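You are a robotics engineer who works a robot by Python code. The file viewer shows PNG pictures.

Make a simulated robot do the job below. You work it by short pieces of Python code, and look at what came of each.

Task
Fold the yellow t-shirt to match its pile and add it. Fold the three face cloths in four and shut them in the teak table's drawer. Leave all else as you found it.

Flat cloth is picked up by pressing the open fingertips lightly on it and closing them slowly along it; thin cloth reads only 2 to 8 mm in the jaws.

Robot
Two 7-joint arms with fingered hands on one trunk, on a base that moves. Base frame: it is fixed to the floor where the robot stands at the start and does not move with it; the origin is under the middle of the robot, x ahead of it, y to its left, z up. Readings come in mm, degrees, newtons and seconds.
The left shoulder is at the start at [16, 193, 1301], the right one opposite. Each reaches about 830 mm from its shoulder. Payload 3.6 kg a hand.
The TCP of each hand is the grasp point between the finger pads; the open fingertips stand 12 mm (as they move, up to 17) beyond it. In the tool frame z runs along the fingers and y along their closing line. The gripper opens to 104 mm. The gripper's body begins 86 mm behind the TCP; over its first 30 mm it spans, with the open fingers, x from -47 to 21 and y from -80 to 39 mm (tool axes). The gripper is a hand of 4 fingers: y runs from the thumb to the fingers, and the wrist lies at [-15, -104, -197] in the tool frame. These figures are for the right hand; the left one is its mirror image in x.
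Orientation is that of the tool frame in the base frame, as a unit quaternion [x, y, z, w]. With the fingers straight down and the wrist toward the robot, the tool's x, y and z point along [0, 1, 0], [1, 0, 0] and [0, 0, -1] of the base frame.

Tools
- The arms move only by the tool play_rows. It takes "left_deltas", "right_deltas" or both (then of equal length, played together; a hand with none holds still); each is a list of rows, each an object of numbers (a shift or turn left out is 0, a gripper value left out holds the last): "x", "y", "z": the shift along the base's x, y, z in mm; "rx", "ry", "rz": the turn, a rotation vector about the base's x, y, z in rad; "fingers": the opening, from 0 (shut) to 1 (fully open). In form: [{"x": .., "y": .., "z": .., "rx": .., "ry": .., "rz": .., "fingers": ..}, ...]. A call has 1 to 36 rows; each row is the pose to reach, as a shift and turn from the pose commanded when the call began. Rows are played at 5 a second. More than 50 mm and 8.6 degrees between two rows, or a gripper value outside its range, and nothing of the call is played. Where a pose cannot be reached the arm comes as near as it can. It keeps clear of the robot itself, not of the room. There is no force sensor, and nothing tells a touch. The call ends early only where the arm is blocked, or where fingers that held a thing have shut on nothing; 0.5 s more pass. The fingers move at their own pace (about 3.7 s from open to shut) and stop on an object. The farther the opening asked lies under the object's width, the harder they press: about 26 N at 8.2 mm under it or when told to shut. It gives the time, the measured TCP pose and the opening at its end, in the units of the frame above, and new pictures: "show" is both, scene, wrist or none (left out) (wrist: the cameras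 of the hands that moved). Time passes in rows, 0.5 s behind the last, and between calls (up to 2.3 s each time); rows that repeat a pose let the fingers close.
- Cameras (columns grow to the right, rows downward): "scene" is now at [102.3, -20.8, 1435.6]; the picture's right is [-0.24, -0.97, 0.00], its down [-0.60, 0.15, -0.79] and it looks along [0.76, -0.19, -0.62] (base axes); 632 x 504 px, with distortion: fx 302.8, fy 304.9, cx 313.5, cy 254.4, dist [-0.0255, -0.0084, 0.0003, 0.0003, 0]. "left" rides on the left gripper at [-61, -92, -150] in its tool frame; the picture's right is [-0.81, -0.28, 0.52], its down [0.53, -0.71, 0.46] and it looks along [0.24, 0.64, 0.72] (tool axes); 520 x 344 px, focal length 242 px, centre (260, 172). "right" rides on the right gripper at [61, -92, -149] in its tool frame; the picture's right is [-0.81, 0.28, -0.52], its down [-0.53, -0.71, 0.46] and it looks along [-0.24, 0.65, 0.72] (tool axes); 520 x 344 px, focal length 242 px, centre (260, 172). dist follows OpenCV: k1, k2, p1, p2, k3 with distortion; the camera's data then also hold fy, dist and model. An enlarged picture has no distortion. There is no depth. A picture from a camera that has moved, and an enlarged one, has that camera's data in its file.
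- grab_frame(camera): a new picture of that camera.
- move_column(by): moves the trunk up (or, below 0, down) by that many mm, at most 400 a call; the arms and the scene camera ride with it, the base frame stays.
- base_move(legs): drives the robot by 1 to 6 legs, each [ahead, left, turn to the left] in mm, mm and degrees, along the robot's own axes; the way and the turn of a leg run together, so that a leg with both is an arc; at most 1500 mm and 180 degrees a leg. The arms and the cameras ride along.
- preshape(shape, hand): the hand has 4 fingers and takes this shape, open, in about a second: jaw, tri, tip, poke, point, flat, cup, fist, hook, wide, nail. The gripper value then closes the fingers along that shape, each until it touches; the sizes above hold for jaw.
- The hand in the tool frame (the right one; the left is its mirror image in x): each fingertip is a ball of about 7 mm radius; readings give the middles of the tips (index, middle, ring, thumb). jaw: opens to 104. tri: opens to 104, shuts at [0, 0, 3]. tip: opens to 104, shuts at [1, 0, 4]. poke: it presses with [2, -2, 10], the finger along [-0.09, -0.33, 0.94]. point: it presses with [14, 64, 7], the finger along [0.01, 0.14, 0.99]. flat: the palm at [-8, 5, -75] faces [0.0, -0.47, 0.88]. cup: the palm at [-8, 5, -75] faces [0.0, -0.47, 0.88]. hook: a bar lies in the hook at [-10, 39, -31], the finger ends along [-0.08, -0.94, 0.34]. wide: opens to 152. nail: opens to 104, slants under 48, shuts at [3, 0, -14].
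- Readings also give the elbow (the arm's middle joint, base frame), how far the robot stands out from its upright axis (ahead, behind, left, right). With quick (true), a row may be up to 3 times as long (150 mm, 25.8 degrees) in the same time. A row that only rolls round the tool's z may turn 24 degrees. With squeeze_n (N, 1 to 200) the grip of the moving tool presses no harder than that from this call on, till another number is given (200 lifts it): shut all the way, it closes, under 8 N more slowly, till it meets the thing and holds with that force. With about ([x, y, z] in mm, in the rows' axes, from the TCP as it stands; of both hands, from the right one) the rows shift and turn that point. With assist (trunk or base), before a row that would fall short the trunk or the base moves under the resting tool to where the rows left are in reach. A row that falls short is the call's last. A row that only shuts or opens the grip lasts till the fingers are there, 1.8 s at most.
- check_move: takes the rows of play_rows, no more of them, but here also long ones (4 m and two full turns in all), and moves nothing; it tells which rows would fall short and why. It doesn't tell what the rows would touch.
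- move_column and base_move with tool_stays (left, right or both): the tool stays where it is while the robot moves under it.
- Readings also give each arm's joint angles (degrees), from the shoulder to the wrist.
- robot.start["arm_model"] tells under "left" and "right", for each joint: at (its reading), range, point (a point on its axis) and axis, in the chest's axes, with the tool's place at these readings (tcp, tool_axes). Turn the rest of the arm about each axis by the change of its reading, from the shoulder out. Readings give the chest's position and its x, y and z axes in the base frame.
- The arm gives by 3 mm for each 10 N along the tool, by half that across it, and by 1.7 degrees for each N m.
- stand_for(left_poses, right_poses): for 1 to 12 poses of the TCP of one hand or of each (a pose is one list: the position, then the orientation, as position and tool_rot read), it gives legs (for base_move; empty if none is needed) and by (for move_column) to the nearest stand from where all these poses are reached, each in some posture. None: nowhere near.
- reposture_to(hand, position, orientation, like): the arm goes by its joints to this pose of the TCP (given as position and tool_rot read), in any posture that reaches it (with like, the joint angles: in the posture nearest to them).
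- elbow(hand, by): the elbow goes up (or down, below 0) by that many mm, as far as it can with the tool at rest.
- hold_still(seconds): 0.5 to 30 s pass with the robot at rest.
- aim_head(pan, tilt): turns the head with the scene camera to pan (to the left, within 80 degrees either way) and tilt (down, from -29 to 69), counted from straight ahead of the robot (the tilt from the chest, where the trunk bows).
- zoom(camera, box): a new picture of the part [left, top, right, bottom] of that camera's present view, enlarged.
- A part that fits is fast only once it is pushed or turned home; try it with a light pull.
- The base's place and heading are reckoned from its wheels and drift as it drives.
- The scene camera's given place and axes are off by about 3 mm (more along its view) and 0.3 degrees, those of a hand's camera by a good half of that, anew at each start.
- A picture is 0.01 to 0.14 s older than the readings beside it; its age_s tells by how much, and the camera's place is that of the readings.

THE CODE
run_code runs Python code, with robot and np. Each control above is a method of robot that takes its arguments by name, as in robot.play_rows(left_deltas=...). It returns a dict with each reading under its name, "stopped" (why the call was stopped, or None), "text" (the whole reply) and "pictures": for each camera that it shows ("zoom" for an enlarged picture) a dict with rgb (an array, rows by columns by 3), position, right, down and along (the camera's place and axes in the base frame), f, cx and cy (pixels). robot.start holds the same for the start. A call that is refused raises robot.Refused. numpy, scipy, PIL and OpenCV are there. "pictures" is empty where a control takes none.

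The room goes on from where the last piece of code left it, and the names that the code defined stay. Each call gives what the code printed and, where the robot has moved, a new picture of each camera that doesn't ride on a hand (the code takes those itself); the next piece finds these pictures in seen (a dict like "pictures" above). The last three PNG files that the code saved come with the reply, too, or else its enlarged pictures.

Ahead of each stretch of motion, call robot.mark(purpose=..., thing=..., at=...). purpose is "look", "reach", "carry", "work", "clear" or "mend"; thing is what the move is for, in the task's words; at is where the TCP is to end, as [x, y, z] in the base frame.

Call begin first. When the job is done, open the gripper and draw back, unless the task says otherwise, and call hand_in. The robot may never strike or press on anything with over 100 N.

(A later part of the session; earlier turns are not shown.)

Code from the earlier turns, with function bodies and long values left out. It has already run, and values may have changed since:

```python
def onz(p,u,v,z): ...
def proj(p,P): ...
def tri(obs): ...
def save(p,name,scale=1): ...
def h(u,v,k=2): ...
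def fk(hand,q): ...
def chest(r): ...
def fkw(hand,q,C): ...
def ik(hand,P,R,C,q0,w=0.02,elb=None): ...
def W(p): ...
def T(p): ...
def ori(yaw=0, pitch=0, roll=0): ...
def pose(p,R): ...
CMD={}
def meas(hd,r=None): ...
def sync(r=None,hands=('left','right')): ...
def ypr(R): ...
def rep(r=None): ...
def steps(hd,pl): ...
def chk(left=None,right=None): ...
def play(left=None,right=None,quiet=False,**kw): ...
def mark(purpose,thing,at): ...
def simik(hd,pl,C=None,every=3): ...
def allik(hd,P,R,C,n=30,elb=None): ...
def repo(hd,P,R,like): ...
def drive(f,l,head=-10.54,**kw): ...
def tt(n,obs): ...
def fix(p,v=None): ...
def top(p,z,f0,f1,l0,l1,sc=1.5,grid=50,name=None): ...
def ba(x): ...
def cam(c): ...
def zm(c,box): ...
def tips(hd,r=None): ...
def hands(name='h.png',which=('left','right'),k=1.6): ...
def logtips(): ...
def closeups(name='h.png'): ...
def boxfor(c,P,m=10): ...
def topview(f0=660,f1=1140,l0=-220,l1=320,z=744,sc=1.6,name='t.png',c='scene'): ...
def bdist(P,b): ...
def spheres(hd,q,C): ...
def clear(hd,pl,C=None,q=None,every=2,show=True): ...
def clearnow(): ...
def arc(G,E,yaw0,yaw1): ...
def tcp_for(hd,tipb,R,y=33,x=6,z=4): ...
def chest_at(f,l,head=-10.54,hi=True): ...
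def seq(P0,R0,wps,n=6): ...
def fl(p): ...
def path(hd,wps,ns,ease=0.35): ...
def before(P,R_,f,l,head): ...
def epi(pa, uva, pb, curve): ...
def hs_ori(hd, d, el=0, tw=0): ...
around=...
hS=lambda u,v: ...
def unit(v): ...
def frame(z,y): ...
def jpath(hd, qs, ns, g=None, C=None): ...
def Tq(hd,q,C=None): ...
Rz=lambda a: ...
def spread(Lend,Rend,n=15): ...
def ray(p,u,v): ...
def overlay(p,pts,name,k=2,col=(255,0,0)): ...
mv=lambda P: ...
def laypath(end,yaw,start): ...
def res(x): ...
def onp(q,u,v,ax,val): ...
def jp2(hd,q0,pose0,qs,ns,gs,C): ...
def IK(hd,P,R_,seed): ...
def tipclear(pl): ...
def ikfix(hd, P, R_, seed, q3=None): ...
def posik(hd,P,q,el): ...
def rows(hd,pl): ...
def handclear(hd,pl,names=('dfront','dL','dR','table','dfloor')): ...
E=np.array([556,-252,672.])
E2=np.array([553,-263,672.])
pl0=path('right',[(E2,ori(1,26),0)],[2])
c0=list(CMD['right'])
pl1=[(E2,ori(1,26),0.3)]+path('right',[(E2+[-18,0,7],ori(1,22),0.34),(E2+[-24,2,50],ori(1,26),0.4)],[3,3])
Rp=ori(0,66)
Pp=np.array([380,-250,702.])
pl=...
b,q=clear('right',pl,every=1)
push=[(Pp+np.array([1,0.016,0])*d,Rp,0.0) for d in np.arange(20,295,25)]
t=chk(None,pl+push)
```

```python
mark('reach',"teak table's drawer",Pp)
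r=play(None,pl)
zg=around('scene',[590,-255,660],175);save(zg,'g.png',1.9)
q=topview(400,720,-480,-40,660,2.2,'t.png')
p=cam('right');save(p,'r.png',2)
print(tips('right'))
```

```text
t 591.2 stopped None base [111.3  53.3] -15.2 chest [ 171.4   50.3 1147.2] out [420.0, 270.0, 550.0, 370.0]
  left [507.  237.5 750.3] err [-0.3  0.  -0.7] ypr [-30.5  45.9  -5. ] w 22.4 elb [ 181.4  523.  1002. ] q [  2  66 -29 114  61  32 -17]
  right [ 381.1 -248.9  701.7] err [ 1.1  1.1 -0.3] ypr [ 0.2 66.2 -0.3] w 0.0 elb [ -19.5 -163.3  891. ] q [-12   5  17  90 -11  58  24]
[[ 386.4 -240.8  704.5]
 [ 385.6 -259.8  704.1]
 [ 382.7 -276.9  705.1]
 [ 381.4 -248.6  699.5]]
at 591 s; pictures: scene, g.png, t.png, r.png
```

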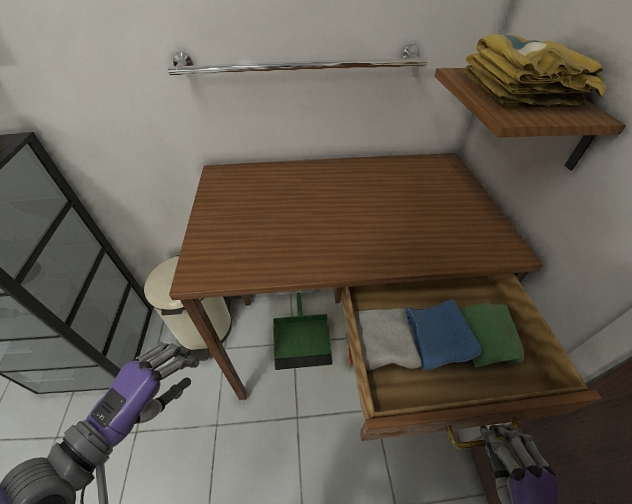

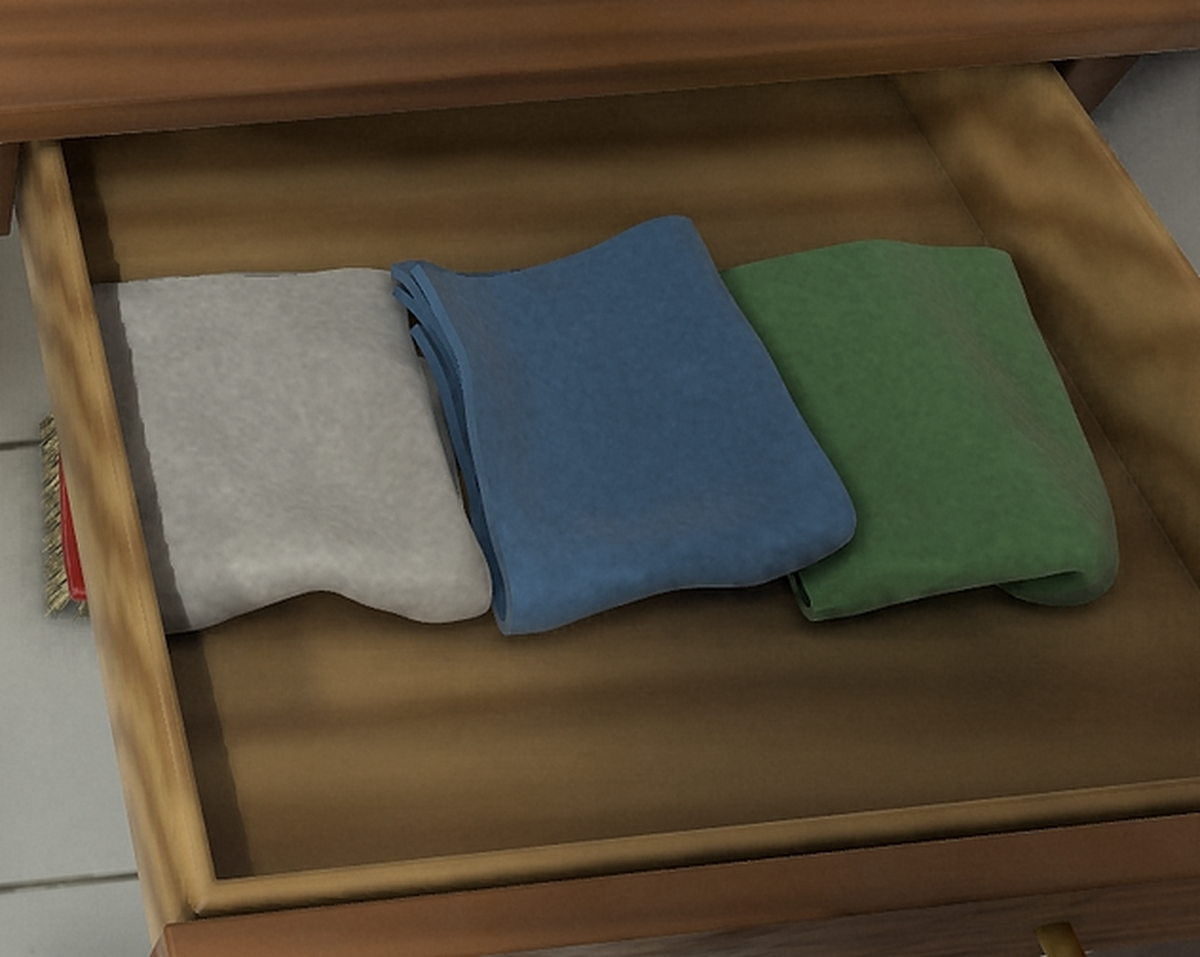

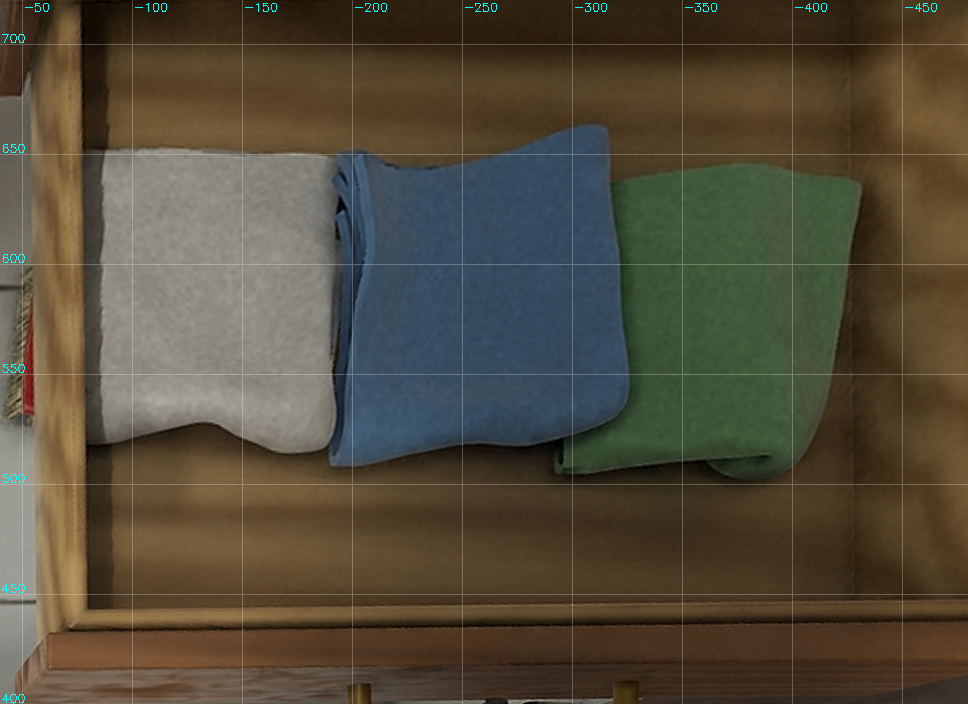

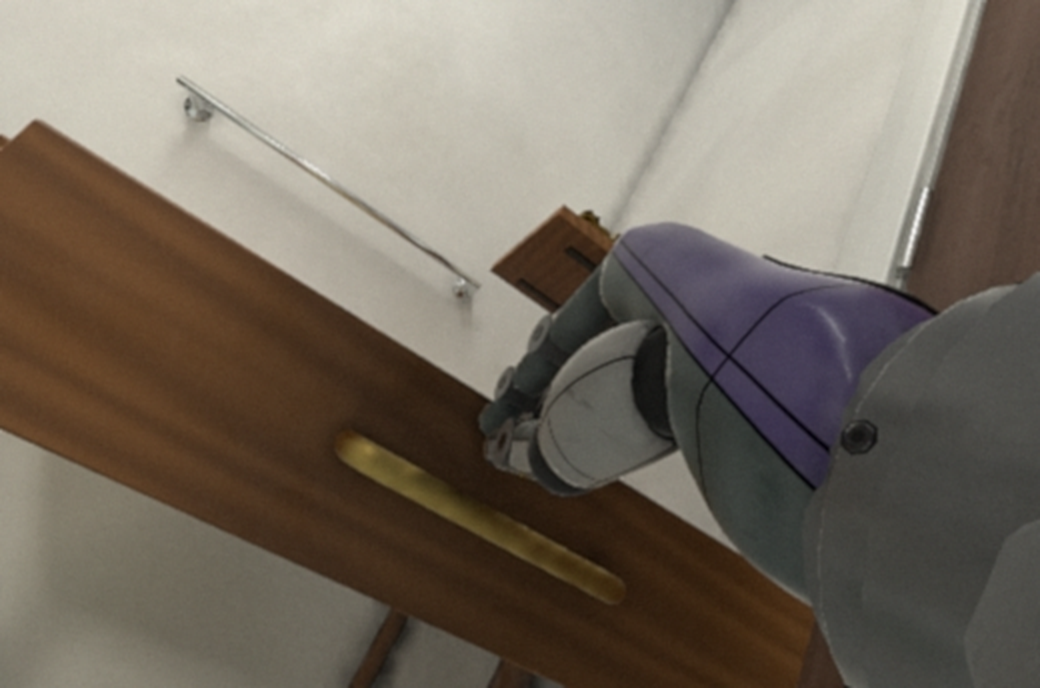

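```python
def PP(f): return np.array([f,-250+0.016*(f-380),699.])
mark('work',"teak table's drawer",PP(672))
fs=[388,395,403,415,433,456,481,506,531,556,580,602,621,637,648,655]
r=play(None,[(PP(f),Rp,0.0) for f in fs])
print(tips('right'))
zg=around('scene',[670,-255,690],170);save(zg,'g.png',1.7)
zgl=around('left',[670,-230,700],85);save(zgl,'gl.png',2)
```

```text
t 594.9 stopped None base [111.3  53.3] -15.2 chest [ 170.7   50.2 1147.3] out [580.0, 270.0, 550.0, 360.0]
  left [506.6 237.4 750.5] err [-0.7 -0.  -0.5] ypr [-30.3  45.9  -5.1] w 22.4 elb [ 181.4  523.  1002. ] q [  2  66 -29 114  61  32 -17]
  right [ 653.1 -246.2  698.8] err [-1.9 -0.6 -0.2] ypr [ 0.2 66.1 -0.4] w 1.9 elb [ 187.3 -208.3  831. ] q [29 12  0 66 -3 40 14]
[[ 656.1 -239.4  697.5]
 [ 658.6 -258.4  701.2]
 [ 654.6 -274.2  702.2]
 [ 651.  -249.1  693.7]]
at 595 s; pictures: scene, g.png, gl.png
```

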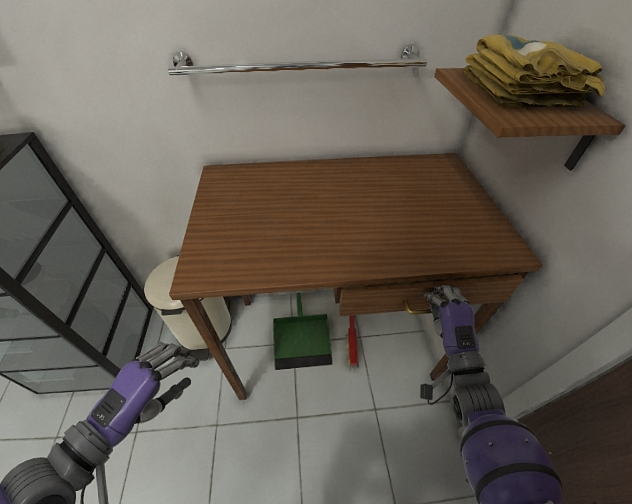

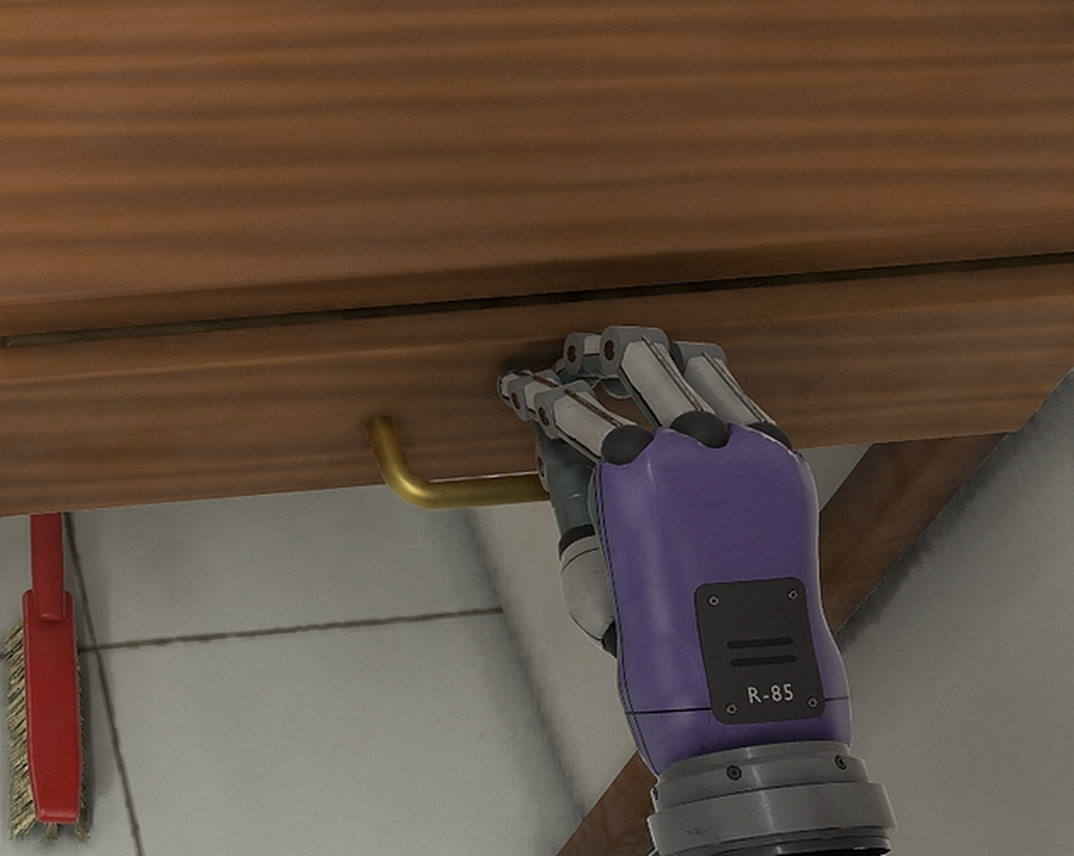

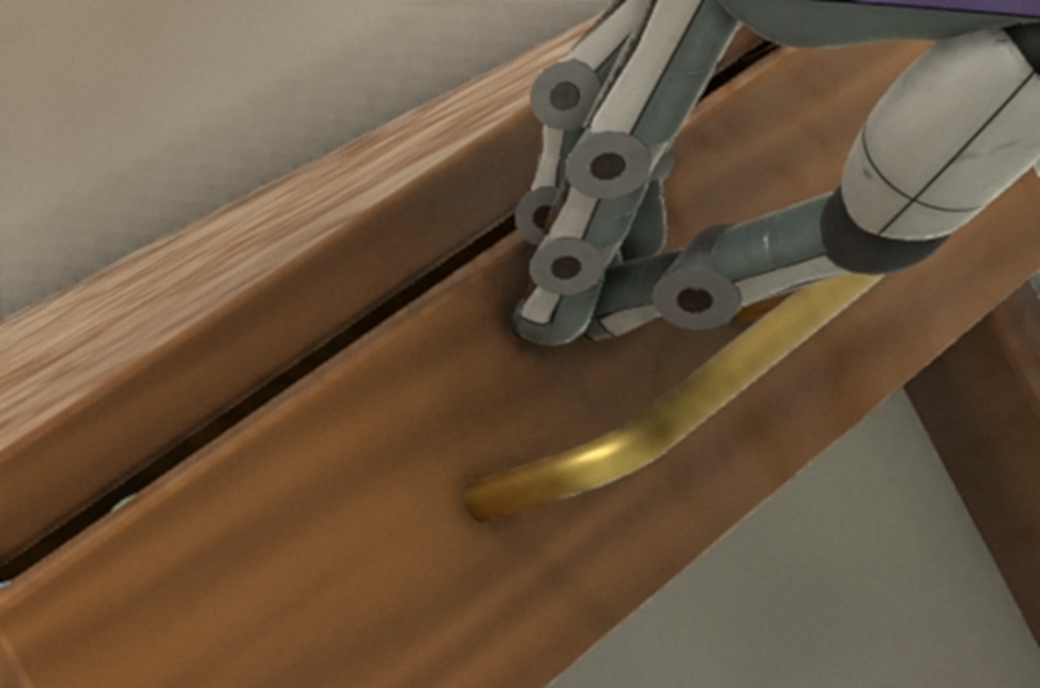

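```python
X=tt('postL',[(zgl,476/2,501/2),(zg,378/1.7,424/1.7)])
gap=680.6-X[0];print('gap',gap)
if 8<gap<22:
    fe=655+gap+3.5
    r=play(None,[(PP(f),Rp,0.0) for f in np.linspace(655,fe,5)[1:]])
    print(tips('right'))
    zg=around('scene',[670,-255,690],170);save(zg,'g.png',1.7)
    zgl=around('left',[670,-230,700],85);save(zgl,'gl.png',2)
```

```text
postL [ 661.1 -195.3  672.4] [0.2 0.2]
gap 19.543450435463797
t 596.1 stopped None base [111.1  53.3] -15.3 chest [ 169.2   50.4 1147.4] out [600.0, 270.0, 550.0, 350.0]
  left [505.6 237.4 750.9] err [-1.7 -0.  -0.1] ypr [-30.4  46.   -5.1] w 22.4 elb [ 181.4  523.  1002. ] q [  2  66 -29 114  61  32 -17]
  right [ 672.  -245.8  699.2] err [-6.  -0.6  0.2] ypr [-0.1 66.3 -0.3] w 0.0 elb [ 208.6 -208.4  833. ] q [33 12  0 62 -3 40 14]
[[ 674.2 -239.1  696.8]
 [ 675.7 -256.6  700. ]
 [ 673.5 -273.8  702.6]
 [ 669.9 -249.4  693.1]]
at 596 s; pictures: scene, g.png, gl.png
```

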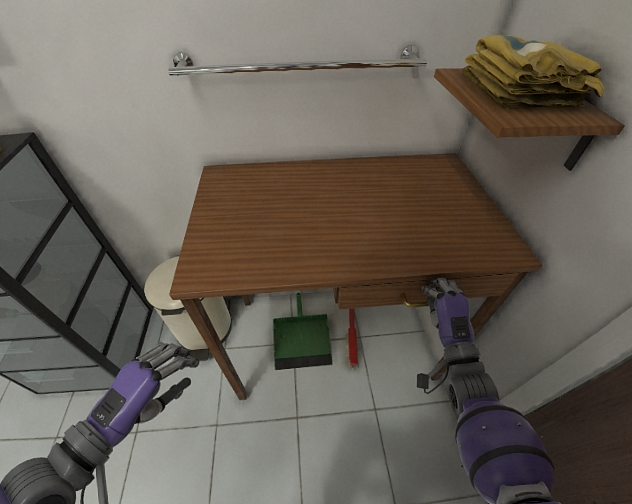

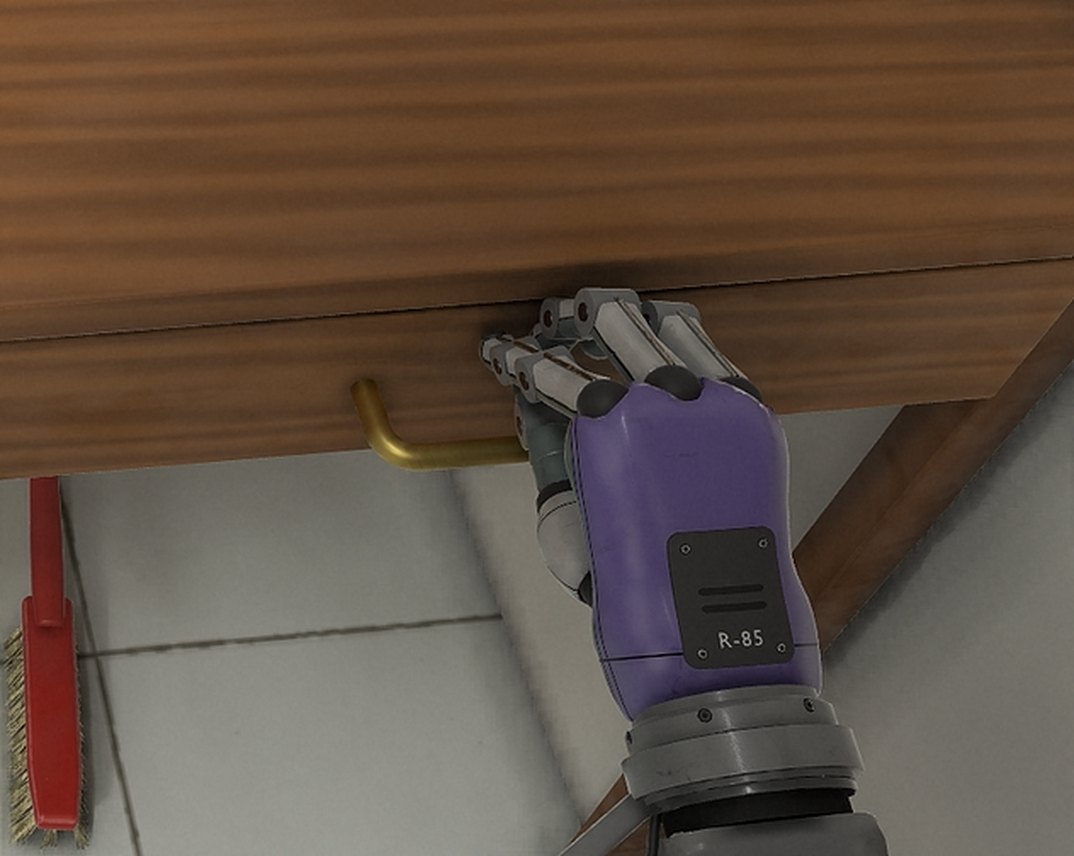

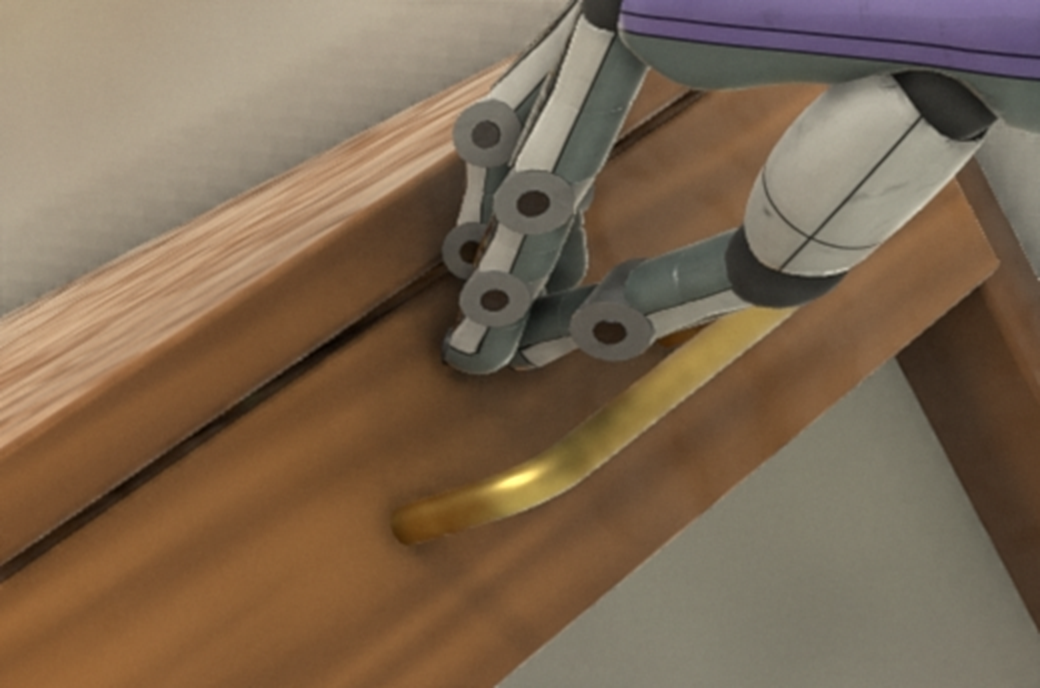

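```python
Pe=np.array([500,-235,780.])
pr=path('right',[([615,-246,708],ori(0,64),0.0),([565,-242,738],ori(2,58),0.5),(Pe,ori(5,50),1.0)],[4,3,5])
pll=[(CMD['left'][0],CMD['left'][1],min(1.0,0.3+0.1*i)) for i in range(len(pr))]
b,q=clear('right',pr);t=chk(pll,pr)
if 'every row' in t:
    mark('clear',"teak table's drawer",Pe)
    r=play(pll,pr)
zg=around('scene',[680,-255,690],170);save(zg,'g.png',1.5)
zgl=around('left',[670,-230,700],85);save(zgl,'gl.png',2)
zs=around('scene',[890,-410,1070],115);save(zs,'s.png',1.7)
```

```text
right ikerr 0.0 q [ -9  25   7 119   2   8  23] elb [   4. -267.  903.] {'table': (21, 'knuckle', 0), 'dfront': (-62, 'fore', 0), 'dbar': (-44, 'wrist', 2), 'dfloor': (-17, 'wrist', 0)}
left rows 12 max step (np.float64(0.0), np.float64(0.0))
right rows 12 max step (np.float64(20.8), np.float64(2.1))
every row is in reach
t 599.5 stopped None base [111.3  53.3] -15.2 chest [ 171.4   50.3 1147.3] out [460.0, 270.0, 550.0, 400.0]
  left [508.2 238.4 750.4] err [ 0.8  1.  -0.6] ypr [-30.5  45.9  -5. ] w 96.5 elb [ 182.4  523.2 1002. ] q [  2  66 -29 114  61  32 -17]
  right [ 501.4 -234.3  779.4] err [ 1.4  0.7 -0.6] ypr [ 5.  50.3 -0.3] w 98.0 elb [   5.5 -264.5  902. ] q [ -9  25   7 119   2   8  22]
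at 600 s; pictures: scene, g.png, gl.png, s.png
```

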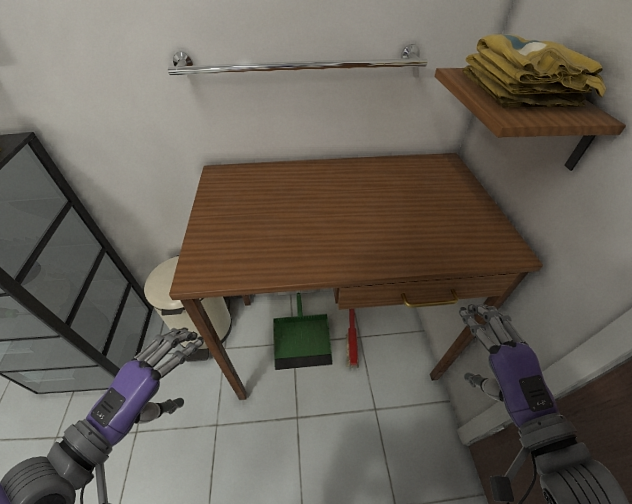

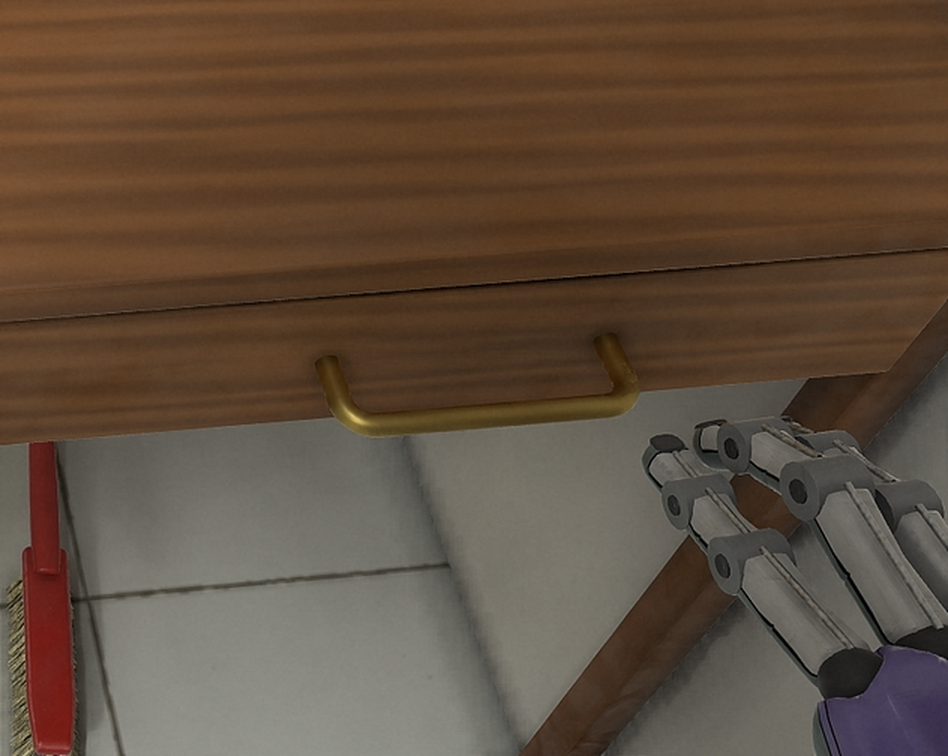

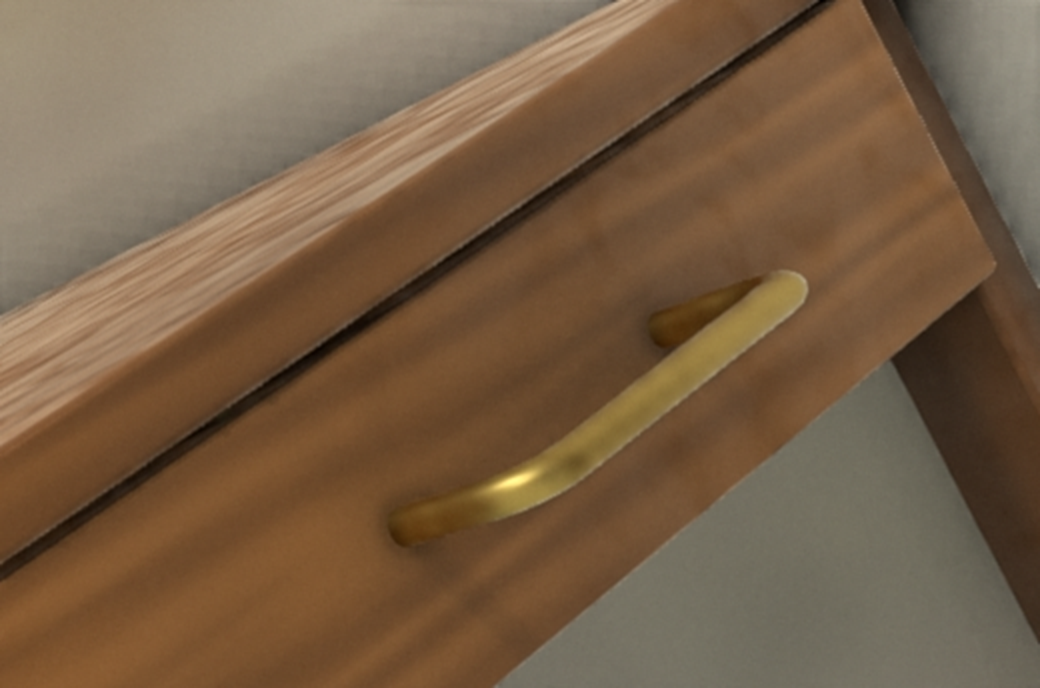

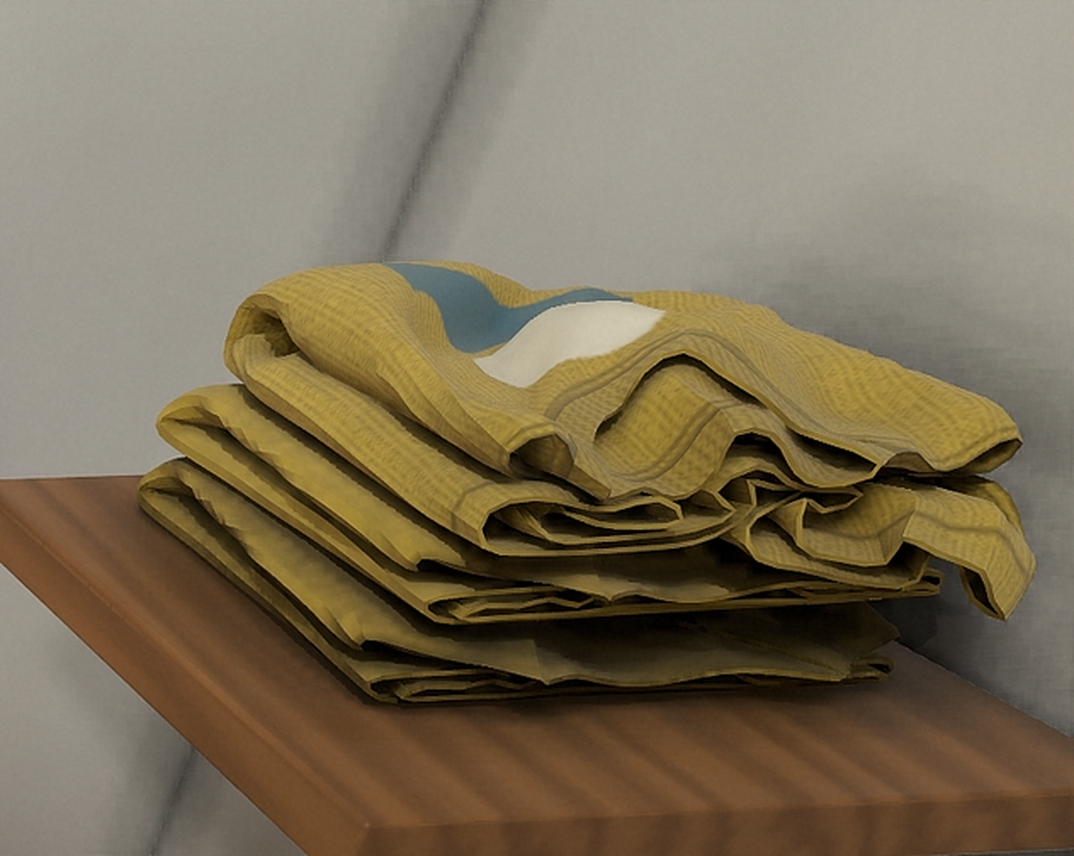

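```python
print(tt('postL',[(zgl,400/2,527/2),(zg,326/1.5,362/1.5)]),'was 680.6 -196.1 671.9')
print(tt('postR',[(zgl,660/2,329/2),(zg,604/1.5,340/1.5)]),'was 682.2 -315.9 672.2')
```

```text
postL [ 679.5 -195.3  672.2] [0.1 0.1]
[ 679.5 -195.3  672.2] was 680.6 -196.1 671.9
postR [ 680.2 -314.   672.5] [0.1 0.1]
[ 680.2 -314.   672.5] was 682.2 -315.9 672.2
at 600 s; pictures: none, as the robot has not moved
```

Request:
hand_in()

```text
Handed in.
```

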